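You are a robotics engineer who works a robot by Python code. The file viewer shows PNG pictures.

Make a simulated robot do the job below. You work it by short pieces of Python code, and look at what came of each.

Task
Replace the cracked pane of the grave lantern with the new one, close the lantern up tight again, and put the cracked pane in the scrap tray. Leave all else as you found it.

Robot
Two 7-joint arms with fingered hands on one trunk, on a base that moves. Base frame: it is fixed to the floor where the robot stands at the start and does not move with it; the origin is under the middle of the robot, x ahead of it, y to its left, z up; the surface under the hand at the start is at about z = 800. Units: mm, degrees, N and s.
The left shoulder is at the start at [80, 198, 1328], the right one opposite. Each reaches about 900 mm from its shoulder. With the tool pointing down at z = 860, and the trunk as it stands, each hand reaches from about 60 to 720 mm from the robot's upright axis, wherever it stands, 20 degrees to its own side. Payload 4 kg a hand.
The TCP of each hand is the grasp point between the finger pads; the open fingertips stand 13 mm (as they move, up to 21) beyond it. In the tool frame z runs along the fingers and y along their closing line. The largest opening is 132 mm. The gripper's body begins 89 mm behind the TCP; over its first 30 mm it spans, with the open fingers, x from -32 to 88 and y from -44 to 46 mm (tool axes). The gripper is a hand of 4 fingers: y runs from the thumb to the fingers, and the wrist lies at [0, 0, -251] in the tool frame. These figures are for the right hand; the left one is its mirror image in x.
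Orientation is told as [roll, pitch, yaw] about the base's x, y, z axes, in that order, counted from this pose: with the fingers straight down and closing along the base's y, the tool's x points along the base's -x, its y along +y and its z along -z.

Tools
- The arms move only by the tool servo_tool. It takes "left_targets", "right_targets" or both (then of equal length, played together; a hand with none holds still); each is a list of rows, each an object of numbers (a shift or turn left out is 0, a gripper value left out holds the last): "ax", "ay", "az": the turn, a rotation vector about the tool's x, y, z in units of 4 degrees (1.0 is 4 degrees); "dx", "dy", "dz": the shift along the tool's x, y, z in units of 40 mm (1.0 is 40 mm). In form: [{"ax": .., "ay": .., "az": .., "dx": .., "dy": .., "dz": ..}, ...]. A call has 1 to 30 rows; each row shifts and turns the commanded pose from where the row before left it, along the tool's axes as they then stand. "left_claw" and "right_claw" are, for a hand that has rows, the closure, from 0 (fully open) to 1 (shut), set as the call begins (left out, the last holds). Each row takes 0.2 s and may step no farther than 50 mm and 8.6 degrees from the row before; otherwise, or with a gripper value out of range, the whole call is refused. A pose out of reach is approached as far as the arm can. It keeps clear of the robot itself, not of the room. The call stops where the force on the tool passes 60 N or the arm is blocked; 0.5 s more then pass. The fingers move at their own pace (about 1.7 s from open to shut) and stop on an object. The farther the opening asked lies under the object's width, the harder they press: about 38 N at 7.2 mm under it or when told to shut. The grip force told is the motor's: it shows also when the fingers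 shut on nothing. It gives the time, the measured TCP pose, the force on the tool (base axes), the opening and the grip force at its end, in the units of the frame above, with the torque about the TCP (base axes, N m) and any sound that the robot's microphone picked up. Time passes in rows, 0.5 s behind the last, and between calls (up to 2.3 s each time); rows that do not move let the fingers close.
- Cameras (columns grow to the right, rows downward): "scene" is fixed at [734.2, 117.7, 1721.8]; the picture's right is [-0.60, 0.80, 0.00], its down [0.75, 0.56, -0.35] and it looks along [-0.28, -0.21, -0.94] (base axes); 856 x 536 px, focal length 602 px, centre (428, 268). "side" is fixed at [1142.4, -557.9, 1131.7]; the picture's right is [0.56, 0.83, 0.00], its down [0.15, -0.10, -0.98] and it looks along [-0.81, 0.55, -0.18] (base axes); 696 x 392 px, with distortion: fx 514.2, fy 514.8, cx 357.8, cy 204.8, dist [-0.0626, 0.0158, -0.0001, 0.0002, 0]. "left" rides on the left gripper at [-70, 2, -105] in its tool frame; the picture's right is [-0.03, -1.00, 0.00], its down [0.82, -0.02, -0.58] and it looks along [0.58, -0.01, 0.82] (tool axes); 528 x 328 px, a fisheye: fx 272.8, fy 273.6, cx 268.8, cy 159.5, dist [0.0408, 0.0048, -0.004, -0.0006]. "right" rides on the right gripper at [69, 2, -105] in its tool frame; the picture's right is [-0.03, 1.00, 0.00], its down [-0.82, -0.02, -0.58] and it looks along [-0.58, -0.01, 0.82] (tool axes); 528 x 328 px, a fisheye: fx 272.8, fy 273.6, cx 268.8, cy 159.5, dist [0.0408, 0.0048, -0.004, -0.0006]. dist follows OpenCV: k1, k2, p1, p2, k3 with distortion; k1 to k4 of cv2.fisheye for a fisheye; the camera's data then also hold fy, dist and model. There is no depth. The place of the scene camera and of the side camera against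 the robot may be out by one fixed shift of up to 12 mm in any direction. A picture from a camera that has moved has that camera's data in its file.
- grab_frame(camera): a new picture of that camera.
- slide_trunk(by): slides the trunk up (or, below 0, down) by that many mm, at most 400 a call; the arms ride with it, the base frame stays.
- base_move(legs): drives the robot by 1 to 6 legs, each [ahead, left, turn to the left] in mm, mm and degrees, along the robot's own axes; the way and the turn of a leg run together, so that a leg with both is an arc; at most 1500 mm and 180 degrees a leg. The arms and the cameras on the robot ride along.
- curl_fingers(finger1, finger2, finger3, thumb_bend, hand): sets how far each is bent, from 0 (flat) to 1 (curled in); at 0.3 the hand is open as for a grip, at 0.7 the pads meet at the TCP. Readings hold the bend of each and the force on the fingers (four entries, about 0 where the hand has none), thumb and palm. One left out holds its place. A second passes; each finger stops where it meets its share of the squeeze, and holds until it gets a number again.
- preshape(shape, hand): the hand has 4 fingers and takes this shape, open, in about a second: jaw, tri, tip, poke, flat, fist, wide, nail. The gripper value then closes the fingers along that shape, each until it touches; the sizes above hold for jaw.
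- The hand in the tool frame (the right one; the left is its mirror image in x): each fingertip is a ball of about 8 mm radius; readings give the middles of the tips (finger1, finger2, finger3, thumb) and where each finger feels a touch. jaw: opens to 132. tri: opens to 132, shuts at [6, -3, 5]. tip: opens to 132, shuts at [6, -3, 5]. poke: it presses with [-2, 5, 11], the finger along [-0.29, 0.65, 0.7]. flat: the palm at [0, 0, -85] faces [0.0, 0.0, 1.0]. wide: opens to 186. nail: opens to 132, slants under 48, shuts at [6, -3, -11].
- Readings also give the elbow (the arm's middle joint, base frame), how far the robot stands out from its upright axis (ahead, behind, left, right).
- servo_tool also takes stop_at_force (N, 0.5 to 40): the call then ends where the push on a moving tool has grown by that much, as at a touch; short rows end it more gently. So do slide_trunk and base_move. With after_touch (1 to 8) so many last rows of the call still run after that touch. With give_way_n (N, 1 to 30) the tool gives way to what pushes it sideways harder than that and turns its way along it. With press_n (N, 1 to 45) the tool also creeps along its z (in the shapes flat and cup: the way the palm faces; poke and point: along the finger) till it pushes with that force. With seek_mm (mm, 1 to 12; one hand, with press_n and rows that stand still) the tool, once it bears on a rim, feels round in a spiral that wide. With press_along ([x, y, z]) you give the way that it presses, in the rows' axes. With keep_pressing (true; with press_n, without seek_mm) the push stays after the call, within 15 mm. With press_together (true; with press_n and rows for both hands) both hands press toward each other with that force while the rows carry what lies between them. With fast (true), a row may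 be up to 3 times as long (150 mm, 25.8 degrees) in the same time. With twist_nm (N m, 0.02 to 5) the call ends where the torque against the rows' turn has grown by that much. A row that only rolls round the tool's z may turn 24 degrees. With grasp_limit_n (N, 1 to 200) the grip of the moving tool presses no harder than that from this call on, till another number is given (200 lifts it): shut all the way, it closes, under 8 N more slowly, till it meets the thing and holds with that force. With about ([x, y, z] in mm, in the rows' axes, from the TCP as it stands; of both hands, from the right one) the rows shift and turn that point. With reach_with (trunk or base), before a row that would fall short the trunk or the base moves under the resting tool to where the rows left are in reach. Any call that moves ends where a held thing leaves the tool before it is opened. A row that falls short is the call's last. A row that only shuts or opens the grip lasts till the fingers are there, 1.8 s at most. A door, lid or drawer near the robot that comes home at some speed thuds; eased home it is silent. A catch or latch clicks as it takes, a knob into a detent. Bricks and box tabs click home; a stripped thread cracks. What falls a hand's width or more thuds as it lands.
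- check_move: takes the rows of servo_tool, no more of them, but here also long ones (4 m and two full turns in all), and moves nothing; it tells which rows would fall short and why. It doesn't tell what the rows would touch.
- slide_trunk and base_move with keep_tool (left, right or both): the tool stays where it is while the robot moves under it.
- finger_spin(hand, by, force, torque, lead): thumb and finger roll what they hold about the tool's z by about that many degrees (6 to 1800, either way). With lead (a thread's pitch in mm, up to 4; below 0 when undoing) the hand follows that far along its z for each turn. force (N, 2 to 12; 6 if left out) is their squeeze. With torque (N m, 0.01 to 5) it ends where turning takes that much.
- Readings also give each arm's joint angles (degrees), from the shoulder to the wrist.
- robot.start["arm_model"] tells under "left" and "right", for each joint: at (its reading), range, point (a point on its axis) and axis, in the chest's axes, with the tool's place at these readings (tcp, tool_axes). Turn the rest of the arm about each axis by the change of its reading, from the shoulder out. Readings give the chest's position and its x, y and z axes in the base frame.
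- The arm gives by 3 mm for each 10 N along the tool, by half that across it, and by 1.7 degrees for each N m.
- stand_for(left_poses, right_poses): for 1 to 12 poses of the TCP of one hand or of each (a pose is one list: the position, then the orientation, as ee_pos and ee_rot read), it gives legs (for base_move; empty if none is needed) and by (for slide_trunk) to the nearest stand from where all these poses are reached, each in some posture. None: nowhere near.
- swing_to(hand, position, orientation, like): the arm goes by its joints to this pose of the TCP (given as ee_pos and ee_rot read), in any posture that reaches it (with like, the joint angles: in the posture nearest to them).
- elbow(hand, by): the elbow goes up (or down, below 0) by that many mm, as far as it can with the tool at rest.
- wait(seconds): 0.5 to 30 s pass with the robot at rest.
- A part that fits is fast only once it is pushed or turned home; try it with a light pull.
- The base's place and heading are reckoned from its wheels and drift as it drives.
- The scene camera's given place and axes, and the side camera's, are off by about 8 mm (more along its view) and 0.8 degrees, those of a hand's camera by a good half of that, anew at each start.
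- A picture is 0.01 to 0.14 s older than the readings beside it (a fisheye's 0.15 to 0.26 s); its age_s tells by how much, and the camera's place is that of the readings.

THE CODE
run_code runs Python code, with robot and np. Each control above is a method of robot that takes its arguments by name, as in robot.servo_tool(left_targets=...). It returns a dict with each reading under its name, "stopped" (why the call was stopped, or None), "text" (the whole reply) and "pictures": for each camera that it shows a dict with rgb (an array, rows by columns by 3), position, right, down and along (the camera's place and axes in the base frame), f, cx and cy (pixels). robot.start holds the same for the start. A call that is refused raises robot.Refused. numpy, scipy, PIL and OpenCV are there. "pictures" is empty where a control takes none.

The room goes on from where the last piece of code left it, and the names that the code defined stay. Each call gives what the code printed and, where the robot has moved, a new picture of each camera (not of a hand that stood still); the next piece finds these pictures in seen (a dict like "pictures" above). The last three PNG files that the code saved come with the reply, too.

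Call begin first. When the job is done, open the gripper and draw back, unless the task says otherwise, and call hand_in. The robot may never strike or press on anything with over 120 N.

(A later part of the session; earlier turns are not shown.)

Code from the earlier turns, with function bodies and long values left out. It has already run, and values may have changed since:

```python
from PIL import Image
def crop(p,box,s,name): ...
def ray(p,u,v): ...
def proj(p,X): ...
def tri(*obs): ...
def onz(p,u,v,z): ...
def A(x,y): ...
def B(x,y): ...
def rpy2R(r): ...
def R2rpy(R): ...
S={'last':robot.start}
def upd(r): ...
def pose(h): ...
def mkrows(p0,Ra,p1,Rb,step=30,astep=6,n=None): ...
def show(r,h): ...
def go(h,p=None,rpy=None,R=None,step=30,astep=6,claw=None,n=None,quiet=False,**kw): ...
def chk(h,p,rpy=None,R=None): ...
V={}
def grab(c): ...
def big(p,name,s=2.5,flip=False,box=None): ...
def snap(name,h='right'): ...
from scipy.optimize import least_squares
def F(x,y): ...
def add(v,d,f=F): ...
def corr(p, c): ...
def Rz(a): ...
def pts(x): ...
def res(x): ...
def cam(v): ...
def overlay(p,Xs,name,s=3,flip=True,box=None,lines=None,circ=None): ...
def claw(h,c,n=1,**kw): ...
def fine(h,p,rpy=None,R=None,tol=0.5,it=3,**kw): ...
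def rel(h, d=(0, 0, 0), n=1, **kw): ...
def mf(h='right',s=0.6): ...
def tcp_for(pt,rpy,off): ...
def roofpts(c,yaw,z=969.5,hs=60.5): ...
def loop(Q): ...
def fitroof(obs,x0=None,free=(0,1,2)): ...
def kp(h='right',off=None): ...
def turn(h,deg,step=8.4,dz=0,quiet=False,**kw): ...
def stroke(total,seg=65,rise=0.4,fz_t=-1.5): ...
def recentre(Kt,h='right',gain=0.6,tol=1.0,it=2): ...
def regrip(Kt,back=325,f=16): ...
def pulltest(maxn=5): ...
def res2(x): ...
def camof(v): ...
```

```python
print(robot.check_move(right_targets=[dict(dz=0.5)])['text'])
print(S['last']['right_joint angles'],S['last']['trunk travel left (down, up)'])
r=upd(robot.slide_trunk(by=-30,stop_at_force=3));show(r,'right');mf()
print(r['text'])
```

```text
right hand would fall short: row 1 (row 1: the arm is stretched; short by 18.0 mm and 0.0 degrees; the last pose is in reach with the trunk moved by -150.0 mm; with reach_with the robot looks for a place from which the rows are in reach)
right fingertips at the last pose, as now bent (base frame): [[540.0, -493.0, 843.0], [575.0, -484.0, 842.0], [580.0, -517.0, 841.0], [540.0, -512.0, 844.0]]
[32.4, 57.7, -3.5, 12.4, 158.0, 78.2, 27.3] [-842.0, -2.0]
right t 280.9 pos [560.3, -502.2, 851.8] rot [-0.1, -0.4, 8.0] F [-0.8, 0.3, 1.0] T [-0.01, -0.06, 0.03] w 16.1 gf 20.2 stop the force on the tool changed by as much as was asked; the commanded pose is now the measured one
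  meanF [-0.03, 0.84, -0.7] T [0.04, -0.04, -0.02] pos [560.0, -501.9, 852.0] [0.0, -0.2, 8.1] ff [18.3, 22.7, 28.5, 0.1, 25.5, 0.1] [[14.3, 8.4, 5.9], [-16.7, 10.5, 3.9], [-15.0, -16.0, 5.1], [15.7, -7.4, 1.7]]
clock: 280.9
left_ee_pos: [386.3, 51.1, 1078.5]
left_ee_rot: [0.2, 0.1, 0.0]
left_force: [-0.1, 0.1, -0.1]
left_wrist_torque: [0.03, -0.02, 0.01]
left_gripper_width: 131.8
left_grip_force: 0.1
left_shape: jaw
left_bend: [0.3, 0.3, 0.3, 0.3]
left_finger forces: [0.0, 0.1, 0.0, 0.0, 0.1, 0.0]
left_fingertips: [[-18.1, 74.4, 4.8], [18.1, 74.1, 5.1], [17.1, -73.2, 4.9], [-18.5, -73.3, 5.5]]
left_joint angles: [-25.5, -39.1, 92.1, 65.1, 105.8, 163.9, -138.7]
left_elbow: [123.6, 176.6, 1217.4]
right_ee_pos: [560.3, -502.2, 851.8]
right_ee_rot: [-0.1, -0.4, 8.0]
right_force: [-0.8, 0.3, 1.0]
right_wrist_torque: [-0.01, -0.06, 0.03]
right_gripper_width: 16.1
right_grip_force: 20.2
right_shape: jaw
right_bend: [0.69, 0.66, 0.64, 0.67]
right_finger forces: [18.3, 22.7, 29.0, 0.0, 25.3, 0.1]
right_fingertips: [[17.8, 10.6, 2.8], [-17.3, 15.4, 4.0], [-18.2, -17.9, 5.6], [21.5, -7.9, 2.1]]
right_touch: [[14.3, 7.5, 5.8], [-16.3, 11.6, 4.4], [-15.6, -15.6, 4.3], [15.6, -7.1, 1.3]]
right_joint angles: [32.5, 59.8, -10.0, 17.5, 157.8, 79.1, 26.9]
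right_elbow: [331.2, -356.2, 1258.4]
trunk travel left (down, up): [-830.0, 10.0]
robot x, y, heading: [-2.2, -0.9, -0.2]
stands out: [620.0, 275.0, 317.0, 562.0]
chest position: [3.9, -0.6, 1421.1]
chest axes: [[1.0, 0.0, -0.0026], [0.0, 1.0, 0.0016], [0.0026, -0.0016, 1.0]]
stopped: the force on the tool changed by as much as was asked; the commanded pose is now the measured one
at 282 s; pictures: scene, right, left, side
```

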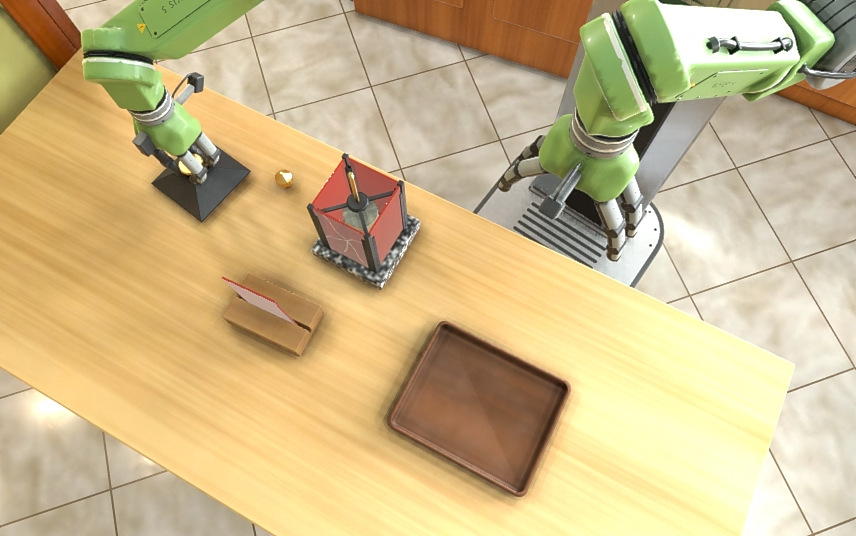

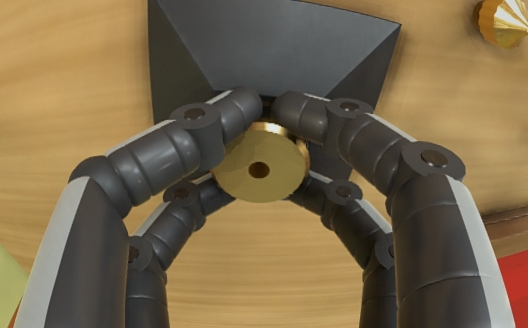

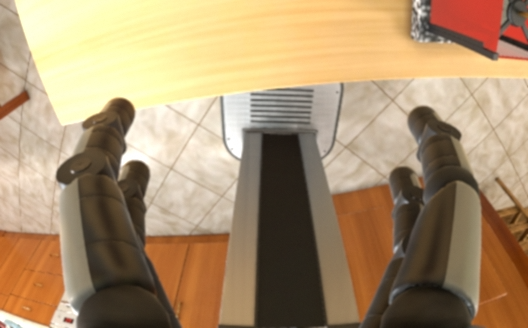

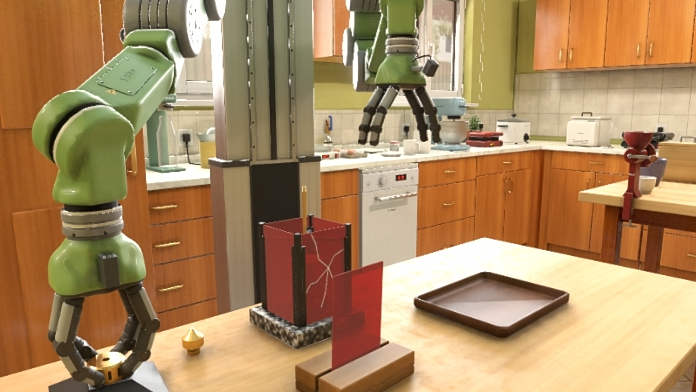

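```python
r=upd(robot.slide_trunk(by=-2,stop_at_force=3));mf()
r=claw('right',0.5,4)
snap('r24')
rel('right',(0,0,60),n=4)
snap('r25');big(V['r25'],'a.png',3,True)
go('right',[540,-400,1080],[0,0,8],step=30)
go('right',[500,-205,1075],[0,0,8],step=30)
snap('r26');big(V['r26'],'b.png',3,True)
V['scene4']=grab('scene');V['side4']=grab('side')
crop(V['scene4'],(290,140,440,300),6,'c.png')
```

```text
meanF [0.37, -0.08, 0.21] T [-0.03, -0.12, 0.01] pos [560.4, -502.2, 851.6] [-0.3, -0.5, 8.0] ff [17.8, 22.4, 29.8, 0.0, 26.0, 0.0] [[13.6, 8.5, 5.7], [-15.9, 10.5, 4.0], [-15.0, -15.7, 5.5], [16.3, -7.1, 1.3]]
right t 284.9 pos [559.9, -502.1, 851.8] rot [-0.1, -0.4, 8.1] F [-0.1, -0.3, -0.4] T [0.01, -0.01, 0.06] w 66.9 gf 0.1 stop None
  tips [[18.0, 41.9, 5.4], [-18.2, 41.8, 5.4], [-18.3, -42.6, 5.2], [18.3, -41.5, 4.8]] ff [0.0, 0.1, 0.0, 0.0, 0.0, 0.1]
right t 286.6 pos [558.7, -500.6, 910.7] rot [-0.2, -0.4, 7.9] F [-0.2, 1.3, -1.0] T [-0.02, 0.02, 0.0] w 66.7 gf 0.0 stop None
right t 289.6 pos [535.9, -403.8, 1084.3] rot [0.2, 0.3, 8.0] F [-0.9, -0.1, 0.4] T [0.0, -0.04, 0.01] w 66.7 gf 0.1 stop None
right t 291.6 pos [499.9, -202.7, 1075.9] rot [0.0, -0.3, 8.2] F [-0.5, 0.0, 0.4] T [-0.02, 0.02, -0.01] w 66.7 gf 0.1 stop None
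at 292 s; pictures: scene, right, side, a.png, b.png, c.png
```

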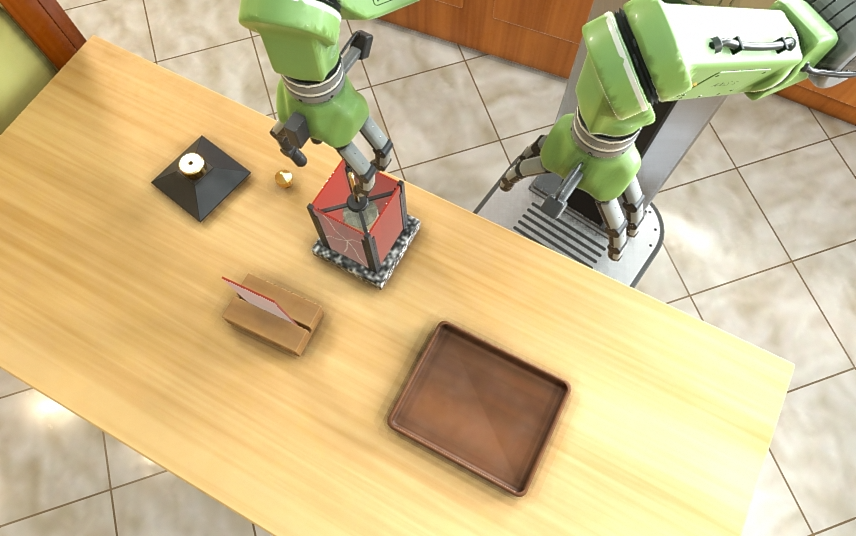

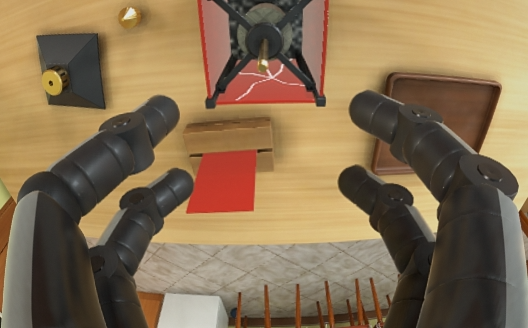

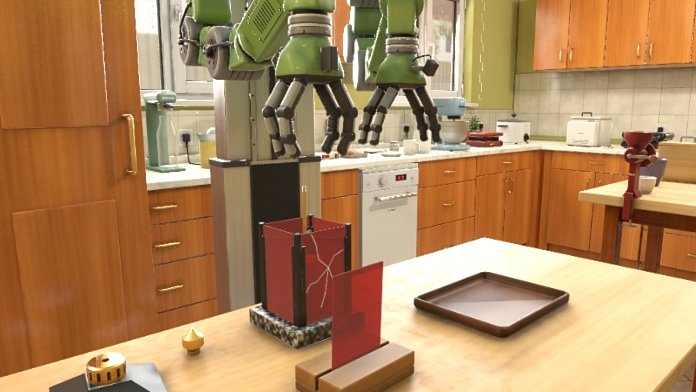

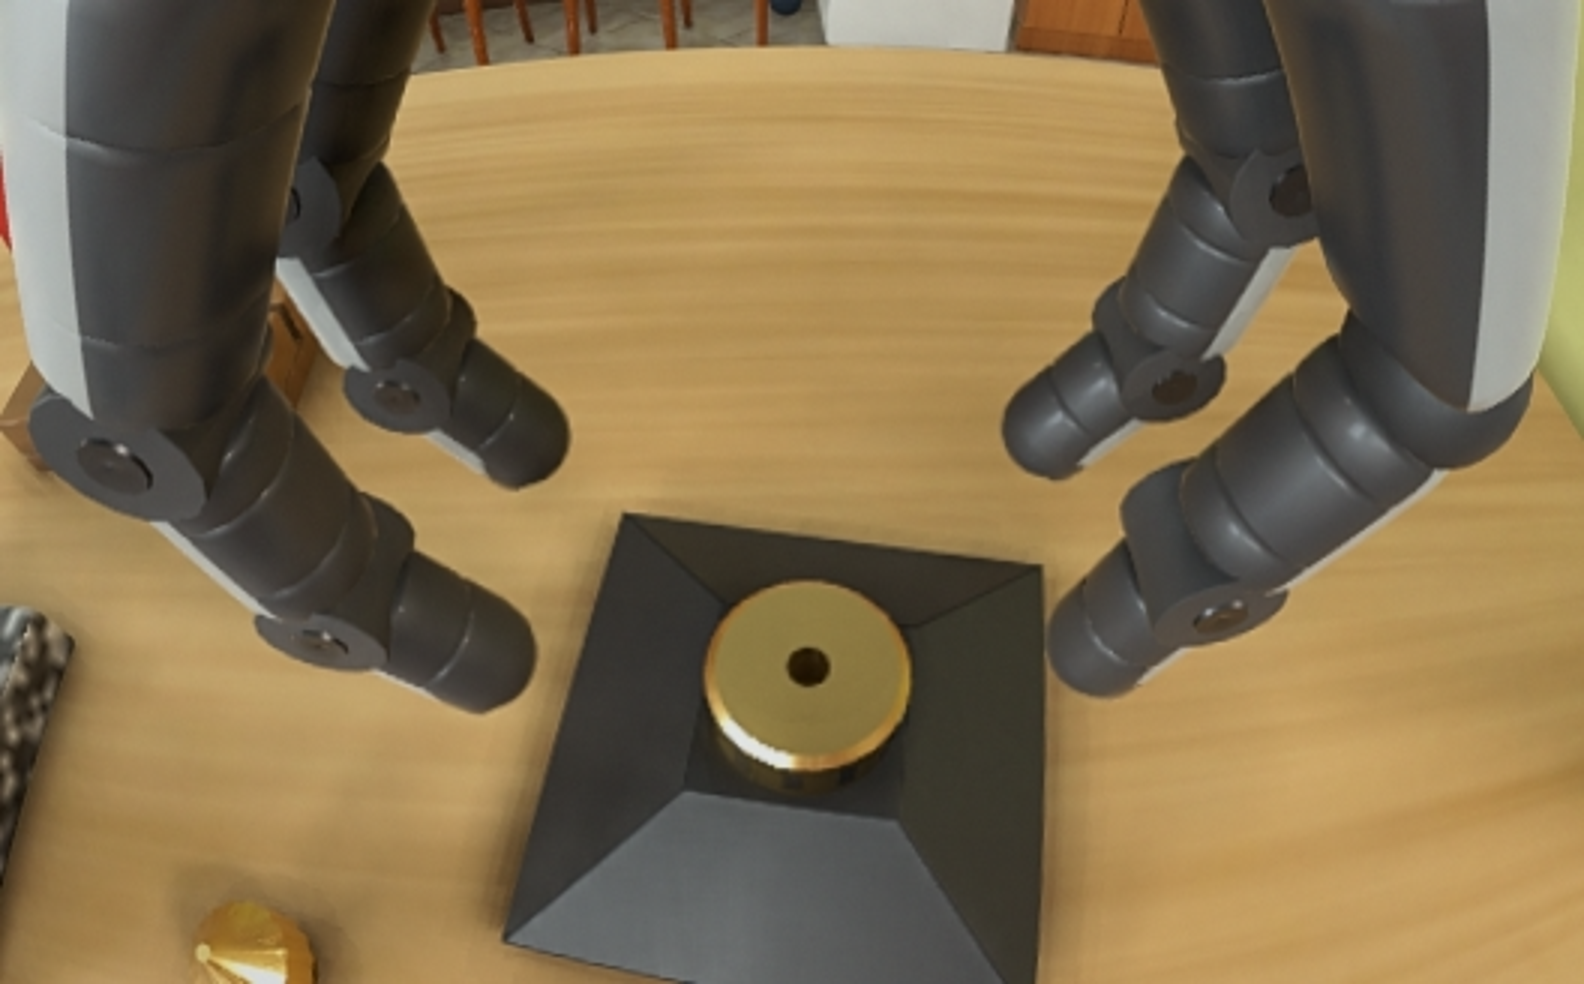

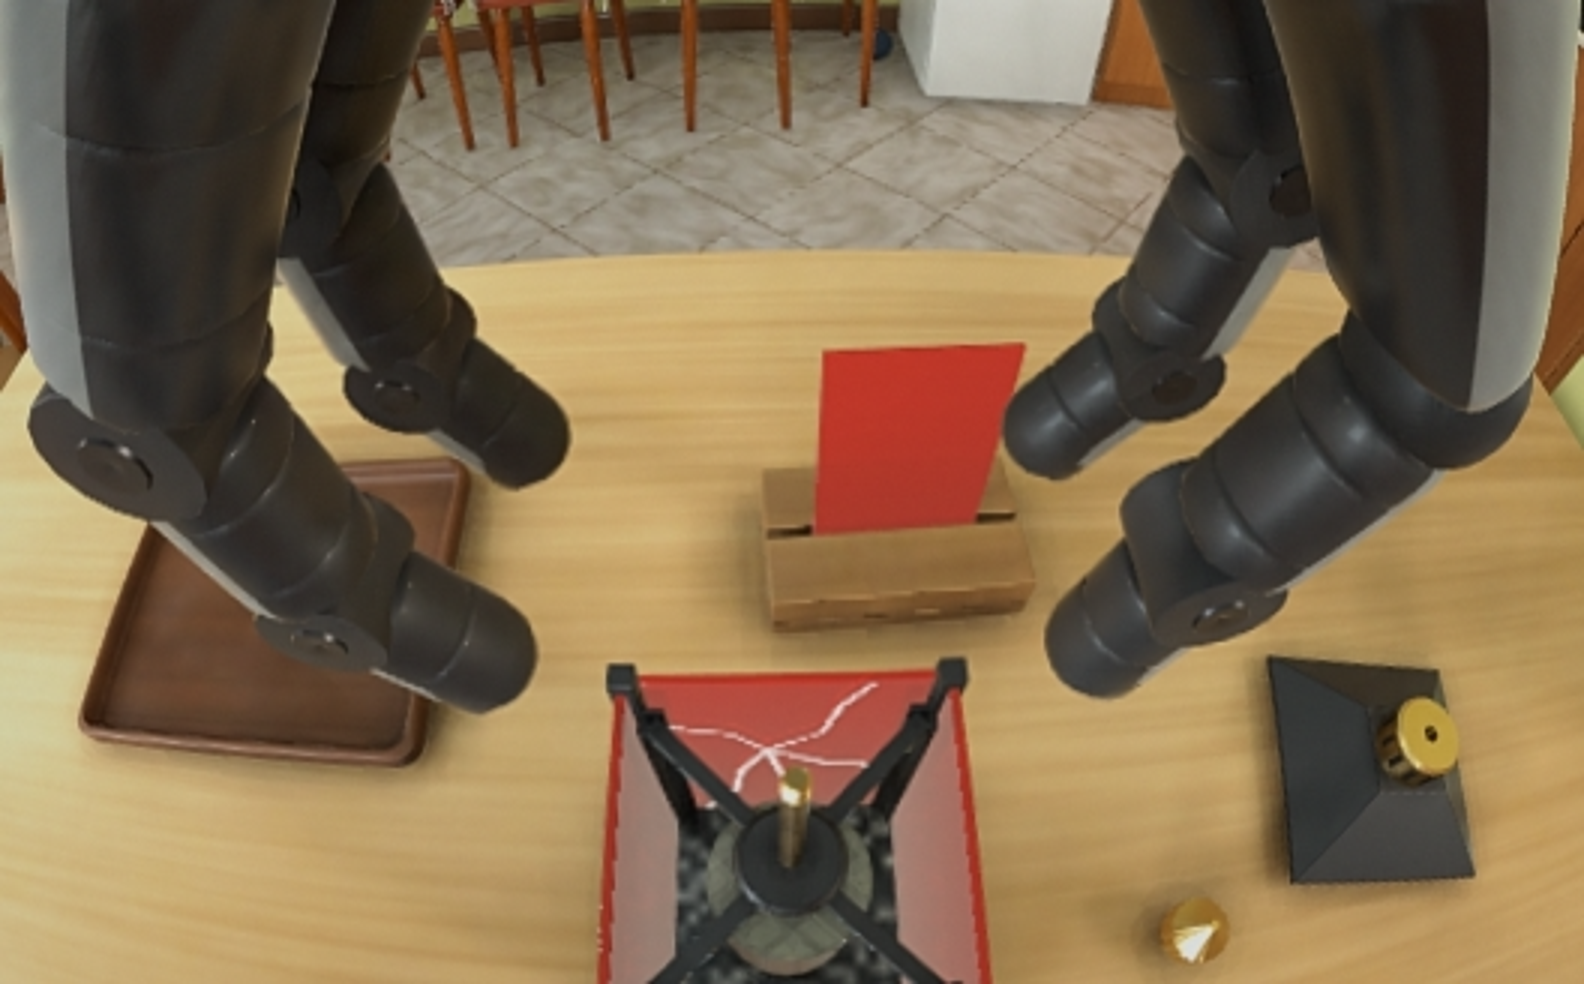

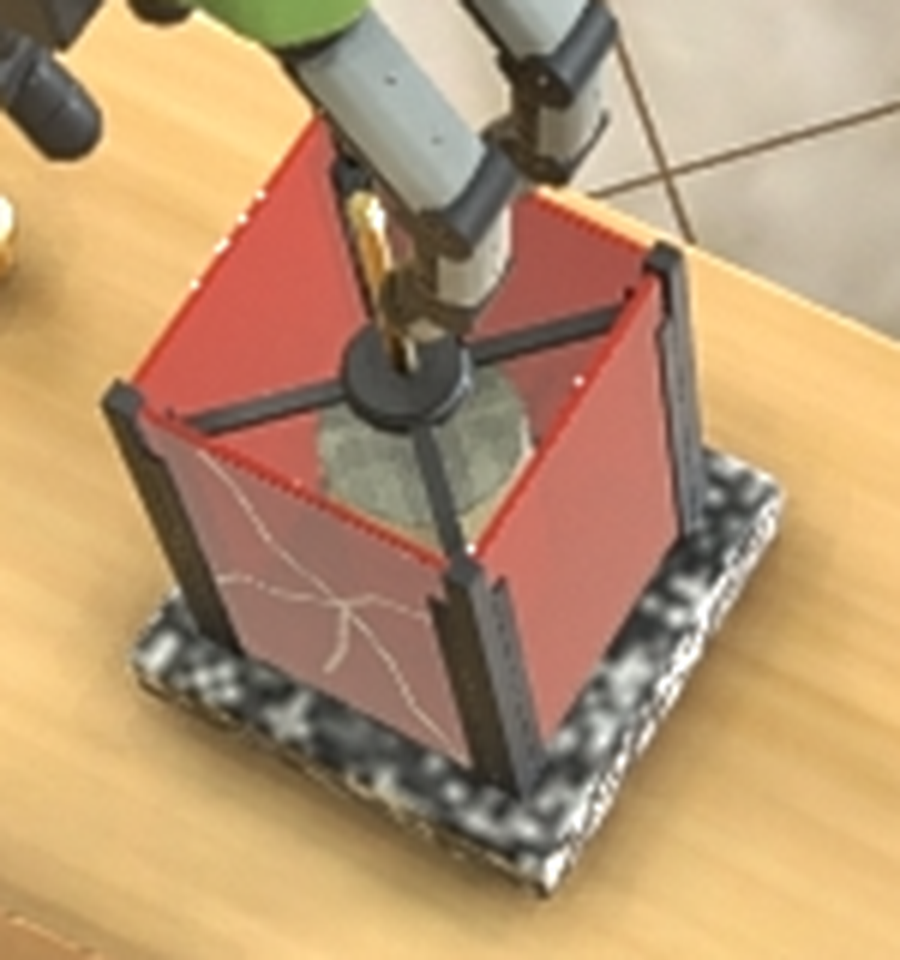

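```python
go('right',[530,-235,1050],[0,0,98],step=20,astep=8)
snap('r27');big(V['r27'],'a.png',3,True)
V['side5']=grab('side')
go('right',[530,-200,1055],[0,0,8],step=20,astep=8)
go('right',[525,-170,1050],[0,0,-82],step=20,astep=8)
snap('r28');big(V['r28'],'b.png',3,True)
go('right',[560,-200,1050],[0,0,-118],step=20,astep=8,claw=0.85)
snap('r29');V['side6']=grab('side');crop(V['side6'],(270,60,400,260),5,'c.png')
```

```text
right t 295.6 pos [533.6, -234.6, 1044.6] rot [0.1, 0.0, 98.1] F [0.3, 0.4, -0.2] T [-0.01, 0.0, 0.0] w 66.7 gf 0.1 stop None
right t 298.9 pos [529.6, -200.7, 1057.9] rot [0.0, -0.2, 8.0] F [-0.2, 0.2, -0.1] T [0.01, -0.07, 0.02] w 66.7 gf 0.1 stop None
right t 301.8 pos [524.8, -169.6, 1047.9] rot [-0.4, 0.2, -82.0] F [-0.4, -0.5, 0.3] T [0.01, -0.02, 0.02] w 66.7 gf 0.1 stop None
right t 303.7 pos [563.3, -200.8, 1046.7] rot [0.3, -0.3, -118.5] F [0.1, 0.0, -1.8] T [-0.05, 0.0, 0.0] w 20.8 gf 0.1 stop None
at 304 s; pictures: scene, right, side, a.png, b.png, c.png
```

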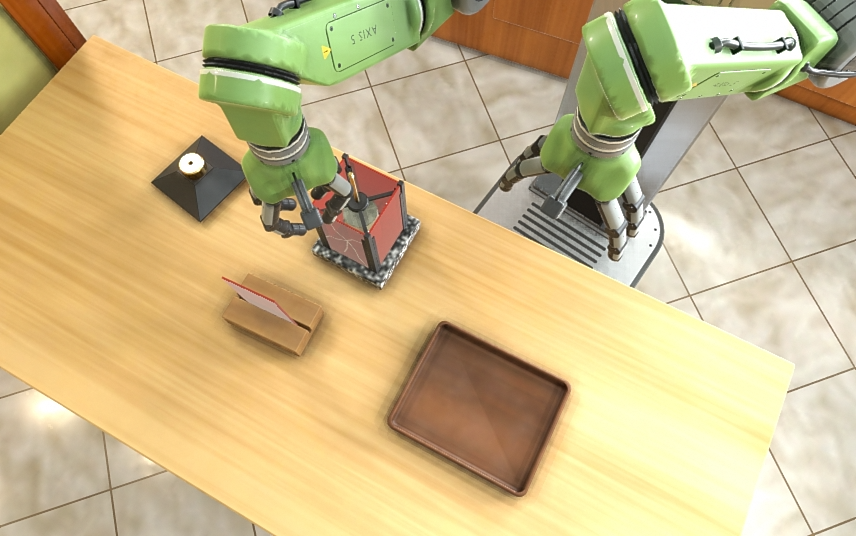

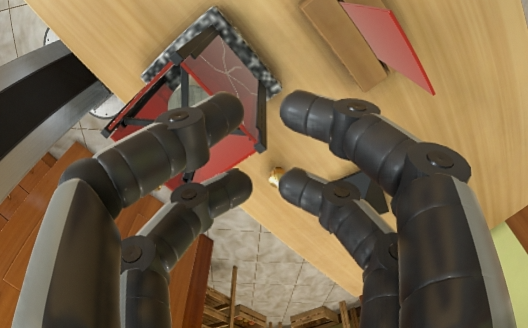

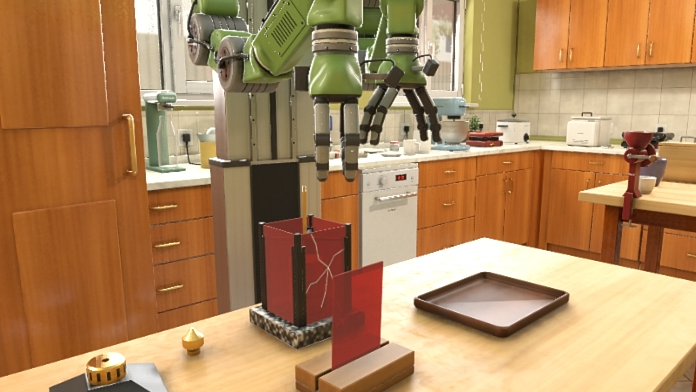

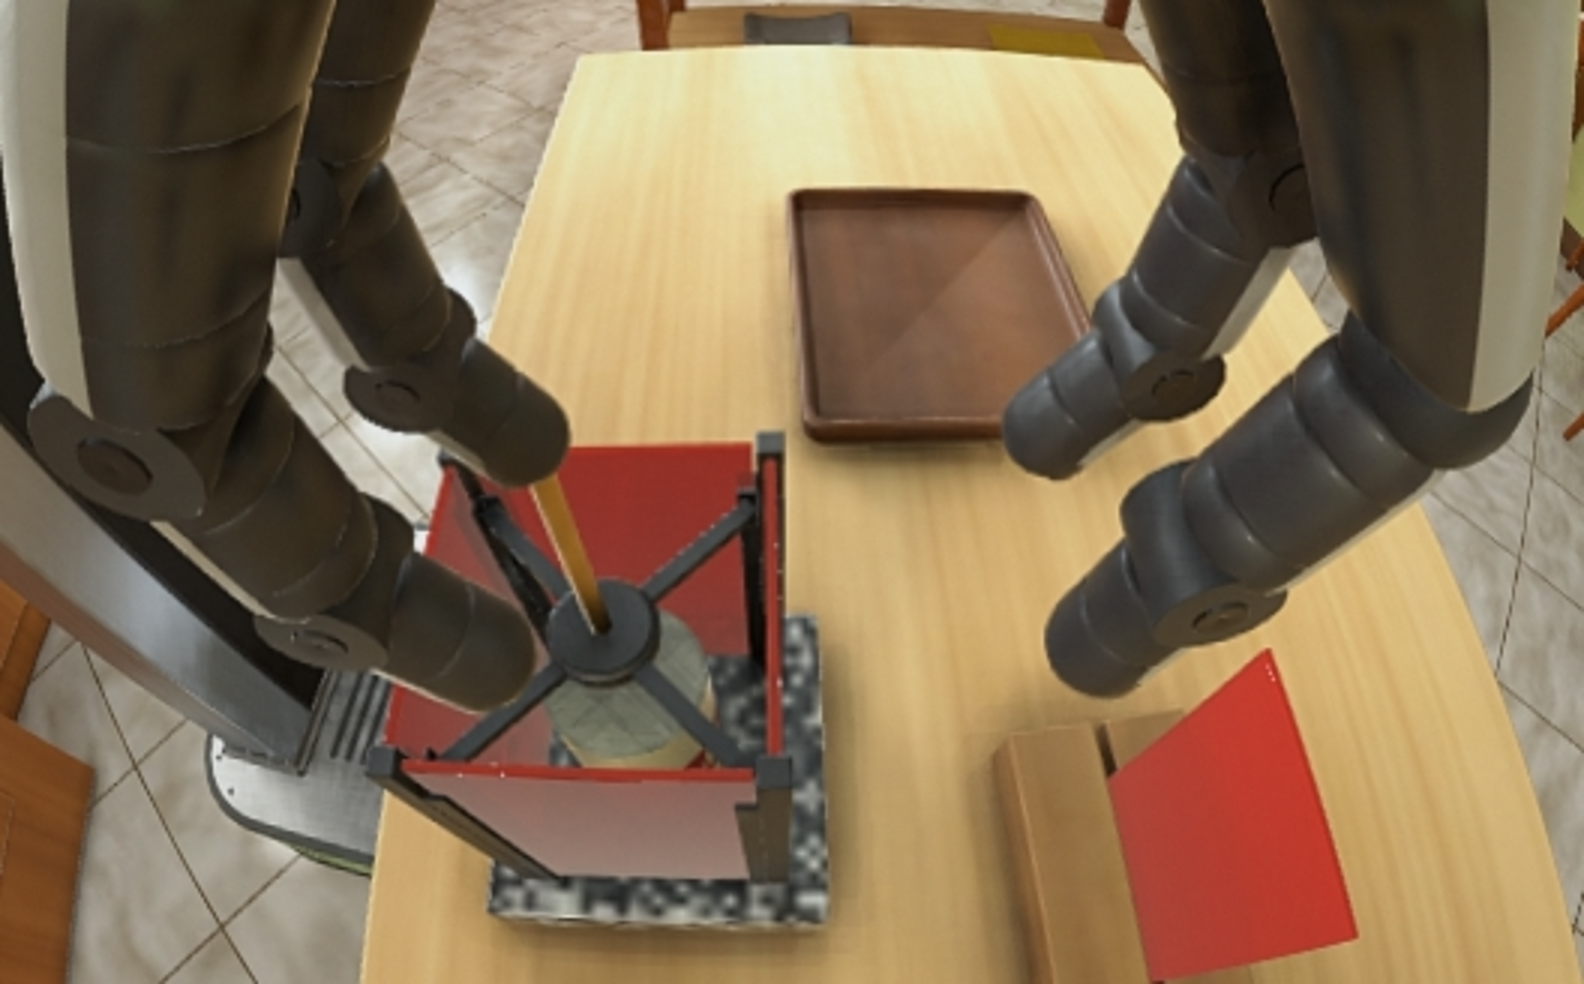

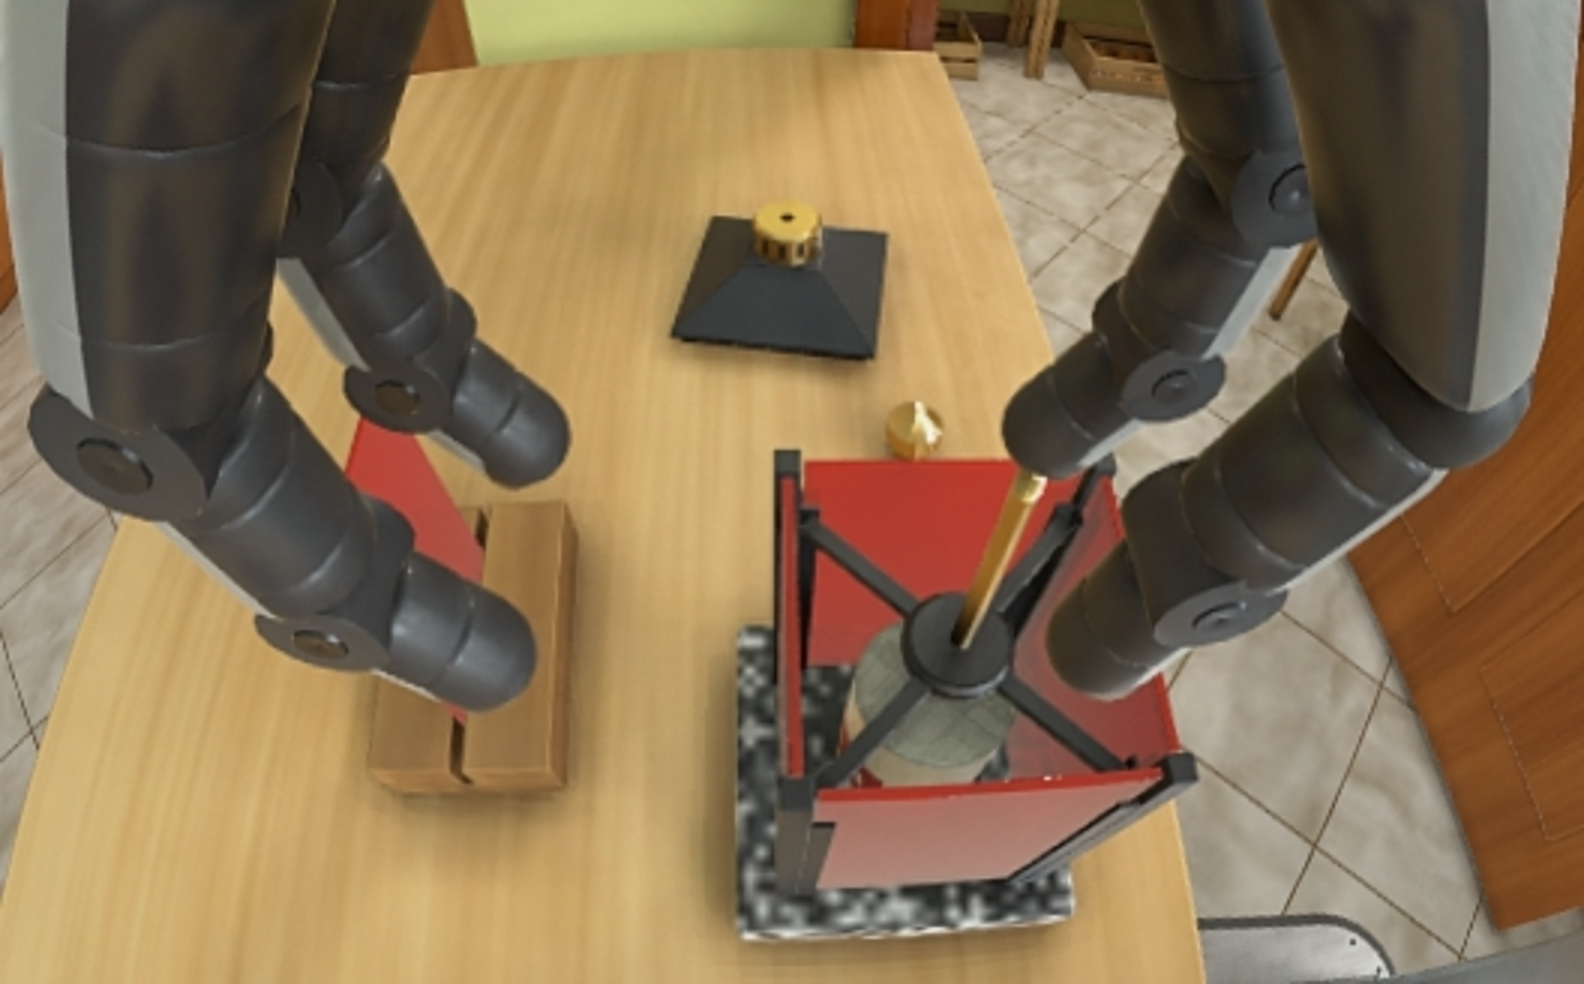

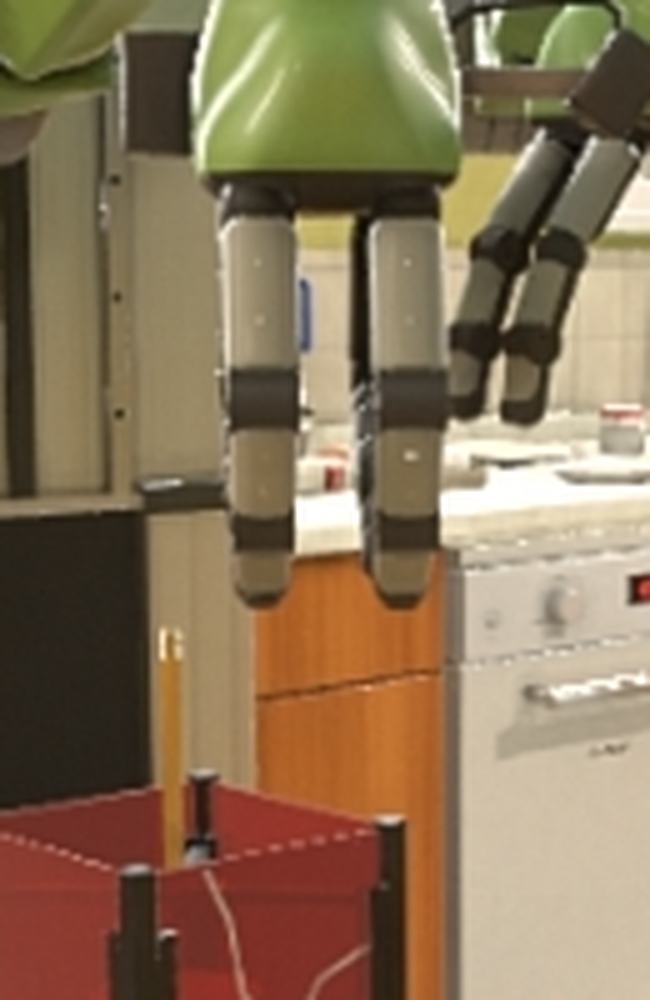

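```python
def Cr(x0,y0,s): return lambda x,y:(x0+x/s-.5,y0+y/s-.5)
LO=[]
def addl(v,d,f=F):
    for k,xy in d.items(): LO.append((v,k,np.array(f(*xy))))
addl('r26',dict(PP=(621,673),PM=(953,669),rod=(795,776)))
addl('r27',dict(PP=(770,442),PM=(773,769),MM=(384,757)))
addl('r28',dict(PM=(787,460),PP=(795,790),MP=(1180,765)))
addl('side3',dict(MM=(97,553),PM=(258,602),PP=(486,558),MP=(317,517),rod=(289,388)),Cr(240,100,4.5))
addl('scene4',dict(PM=(122,394),PP=(465,572),MP=(664,256)),Cr(290,140,6))
def lpts(q):
    c=np.array([q[0],q[1],0])
    d={k:c+Rz(q[2])@np.array([a*q[3],b*q[3],q[4]]) for k,a,b in [('PP',1,1),('PM',1,-1),('MP',-1,1),('MM',-1,-1)]}
    d['rod']=c+[0,0,q[5]];return d
s=least_squares(lambda q:np.concatenate([proj(cam(v),lpts(q)[k])[0]-uv for v,k,uv in LO]),[480,-207,8,46,962,1021])
LQ=s.x;print(LQ)
for (v,k,uv),e in zip(LO,s.fun.reshape(-1,2)):print(v,k,e,end='; ')
def zoom(v,X,name,half=28,s=14,flip=True):
    p=cam(v);u,w=proj(p,X)[0];u=int(round(u));w=int(round(w))
    im=Image.fromarray(p['rgb']).crop((u-half,w-half,u+half,w+half)).resize((2*half*s,2*half*s),Image.BICUBIC)
    a=np.array(im).astype(float);a=255*(a/255)**0.6;im=Image.fromarray(a.astype(np.uint8))
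    if flip: im=im.rotate(180)
    if name: im.save(name)
    return im
def cat(ims,name):
    W=sum(i.width for i in ims);H=max(i.height for i in ims);o=Image.new('RGB',(W,H));x=0
    for i in ims:o.paste(i,(x,0));x+=i.width
    o.save(name)
d=lpts(LQ)
cat([zoom('r27',d['PP']-[0,0,15],None,22),zoom('r28',d['PM']-[0,0,15],None,22)],'a.png')
cat([zoom('r27',d['PM']-[0,0,15],None,22),zoom('r28',d['PP']-[0,0,15],None,22)],'b.png')
cat([zoom('r26',d['PP']-[0,0,15],None,22),zoom('r26',d['PM']-[0,0,15],None,22)],'c.png')
```

```text
[ 480.39 -207.48    7.98   45.83  964.64 1020.31]
r26 PP [-0.7  -0.11]; r26 PM [0.11 0.11]; r26 rod [-0.93 -0.01]; r27 PP [-0.88 -0.37]; r27 PM [-1.39 -0.91]; r27 MM [-0.44 -0.78]; r28 PM [-0.95 -0.47]; r28 PP [-0.97 -1.11]; r28 MP [-0.4  -1.56]; side3 MM [ 1.27 -0.66]; side3 PM [ 0.12 -1.12]; side3 PP [-0.45 -0.83]; side3 MP [ 0.81 -0.64]; side3 rod [-0.08  0.06]; scene4 PM [ 1.03 -0.49]; scene4 PP [-0.36 -1.34]; scene4 MP [-0.55 -0.01];
at 304 s; pictures: a.png, b.png, c.png
```

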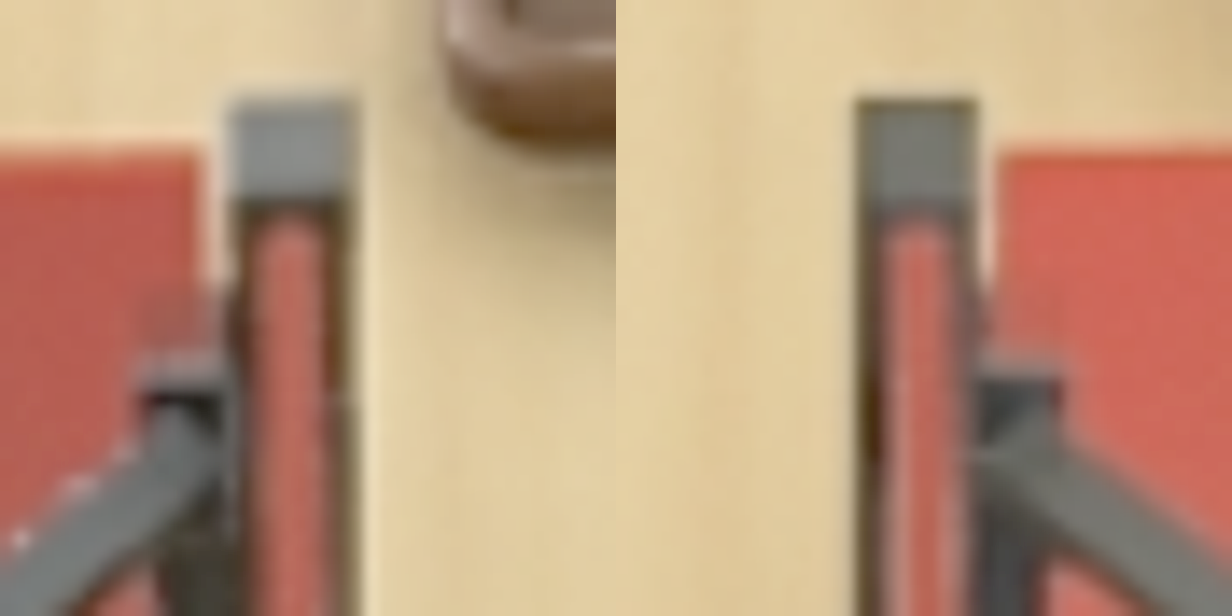

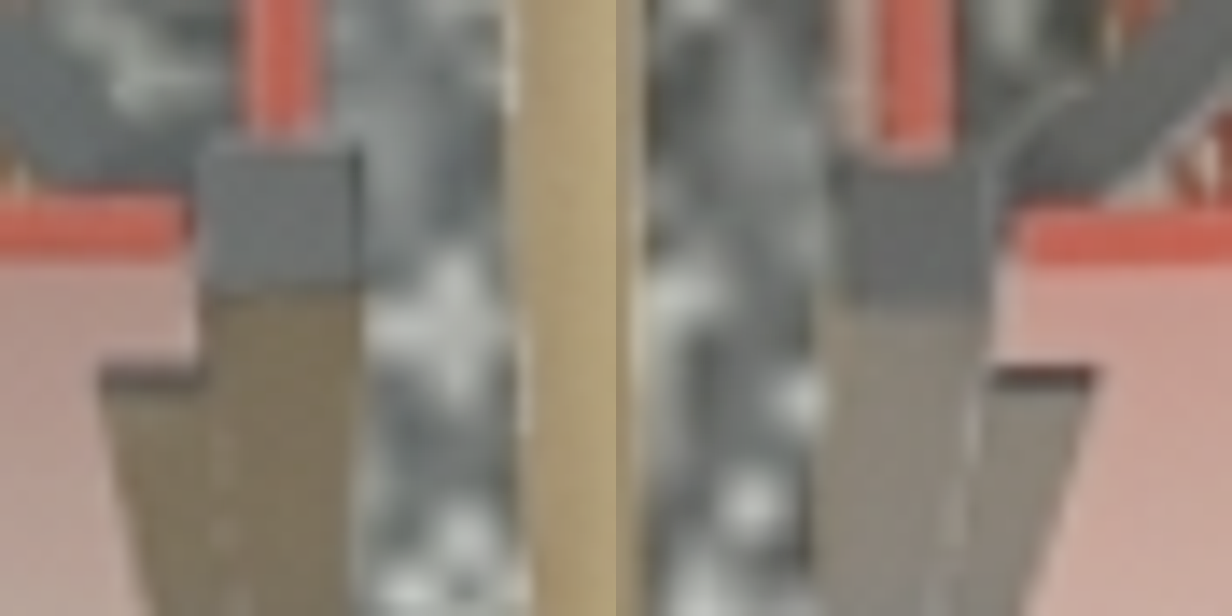

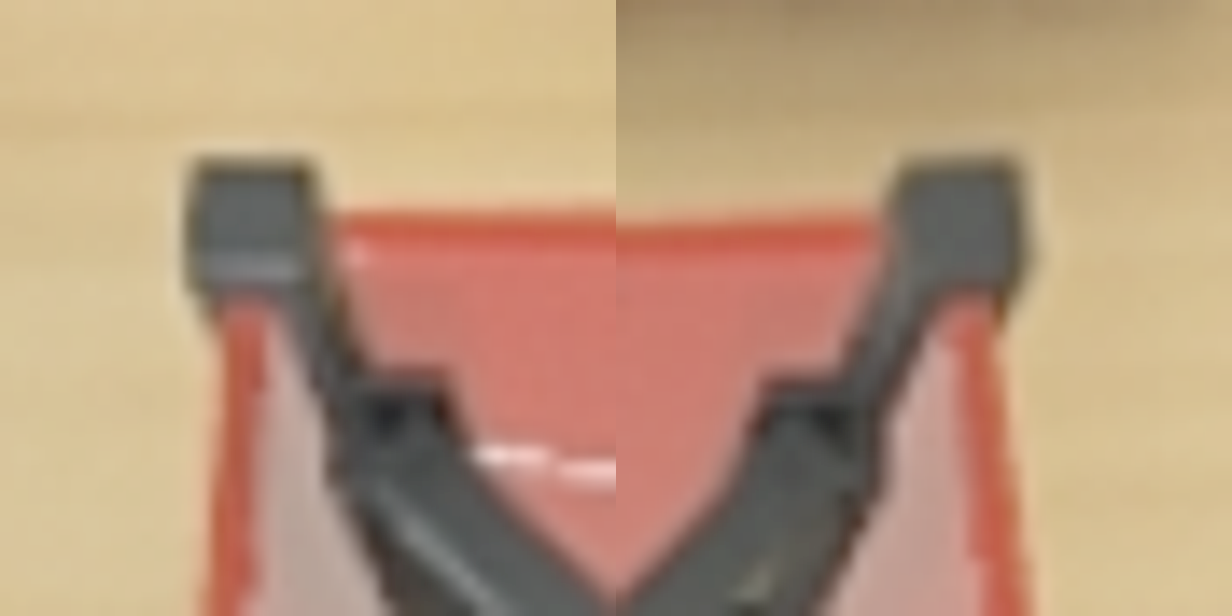

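```python
def T(*a): return tri(*[(cam(v),*F(x,y)) for v,x,y in a])
print('hub',T(('r27',601,628),('r28',961,643),('r26',789,862)))
print('arm PP',T(('r27',742,512),('r28',826,775),('r26',660,728)))
print('arm PM',T(('r27',735,760),('r28',812,527),('r26',917,722)))
sc4=cam('scene4')
for a,b in [((790,188),(482,0)),]:pass
print('tray -x-y',tri((cam('r27'),*F(807,425)),(sc4,442,321)))
print('tray -x+y',tri((cam('r27'),*F(790,192)),(sc4,570,381)))
print('tray +x+y',tri((cam('r27'),*F(1031,192)),(sc4,524,497)))
print('tray +x-y',tri((cam('r26'),*F(466,460)),(sc4,387,424)))
print('new top +y',T(('r27',1270,649),('r26',824,351)),'new top -y',T(('r27',1357,937),('r26',1025,344)))
print('new at stand +y',T(('r27',1110,778),('r26',815,534)))
d=lpts(LQ);PC=(d['PP']+d['PM'])/2;print(PC)
print('base top', T(('r27',824,918),('r28',741,628)))
```

```text
hub (array([ 479.04, -207.47,  942.75]), array([0.22, 0.92, 0.8 ]))
arm PP (array([ 512.19, -165.96,  944.96]), array([0.59, 1.  , 0.83]))
arm PM (array([ 522.64, -239.28,  945.21]), array([1.86, 1.79, 0.53]))
tray -x-y (array([520.22, -20.08, 813.42]), array([1.31, 1.31]))
tray -x+y (array([483.77, 190.27, 816.61]), array([2.09, 2.09]))
tray +x+y (array([659.44, 226.31, 813.73]), array([0.18, 0.18]))
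tray +x-y (array([697.34,   7.78, 812.12]), array([0.42, 0.42]))
new top +y (array([ 664.28, -198.85,  952.2 ]), array([0.05, 0.05])) new top -y (array([ 680.02, -278.53,  952.96]), array([0.02, 0.02]))
new at stand +y (array([ 658.79, -200.27,  833.58]), array([0.37, 0.37]))
[ 525.77 -201.11  964.64]
base top (array([ 551.55, -261.16,  826.32]), array([0.5, 0.5]))
at 304 s; pictures: none, as the robot has not moved
```

```python
go('right',[535,-200,1055],[0,0,-10],step=20,astep=8)
go('right',[PC[0],PC[1],1045],[0,0,98],step=20,astep=8,claw=0.88)
recentre([PC[0],PC[1],1040],tol=1.0)
go('right',[PC[0],PC[1],985],[0,0,98],step=6,stop_at_force=3)
recentre([PC[0],PC[1],980],tol=1.0)
snap('r30');big(V['r30'],'a.png',3,True)
crop(grab('side'),(250,120,380,270),6,'c.png')
```

```text
right t 307.4 pos [532.2, -200.0, 1054.5] rot [0.3, 0.1, -9.7] F [0.0, 0.0, -0.1] T [0.0, -0.02, -0.02] w 20.5 gf 0.1 stop None
right t 310.7 pos [526.6, -199.1, 1047.8] rot [0.1, 0.0, 97.7] F [1.1, -0.7, -0.8] T [-0.02, 0.01, -0.03] w 15.2 gf 0.0 stop None
  recentred [ 525.69 -202.8  1040.  ]
right t 315.3 pos [527.8, -198.3, 984.4] rot [-0.2, 0.1, 98.1] F [-0.3, -0.2, -0.4] T [0.0, -0.01, -0.02] w 15.2 gf 0.2 stop None
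  recentred [ 526.07 -201.9   979.4 ]
at 317 s; pictures: scene, right, side, a.png, c.png
```

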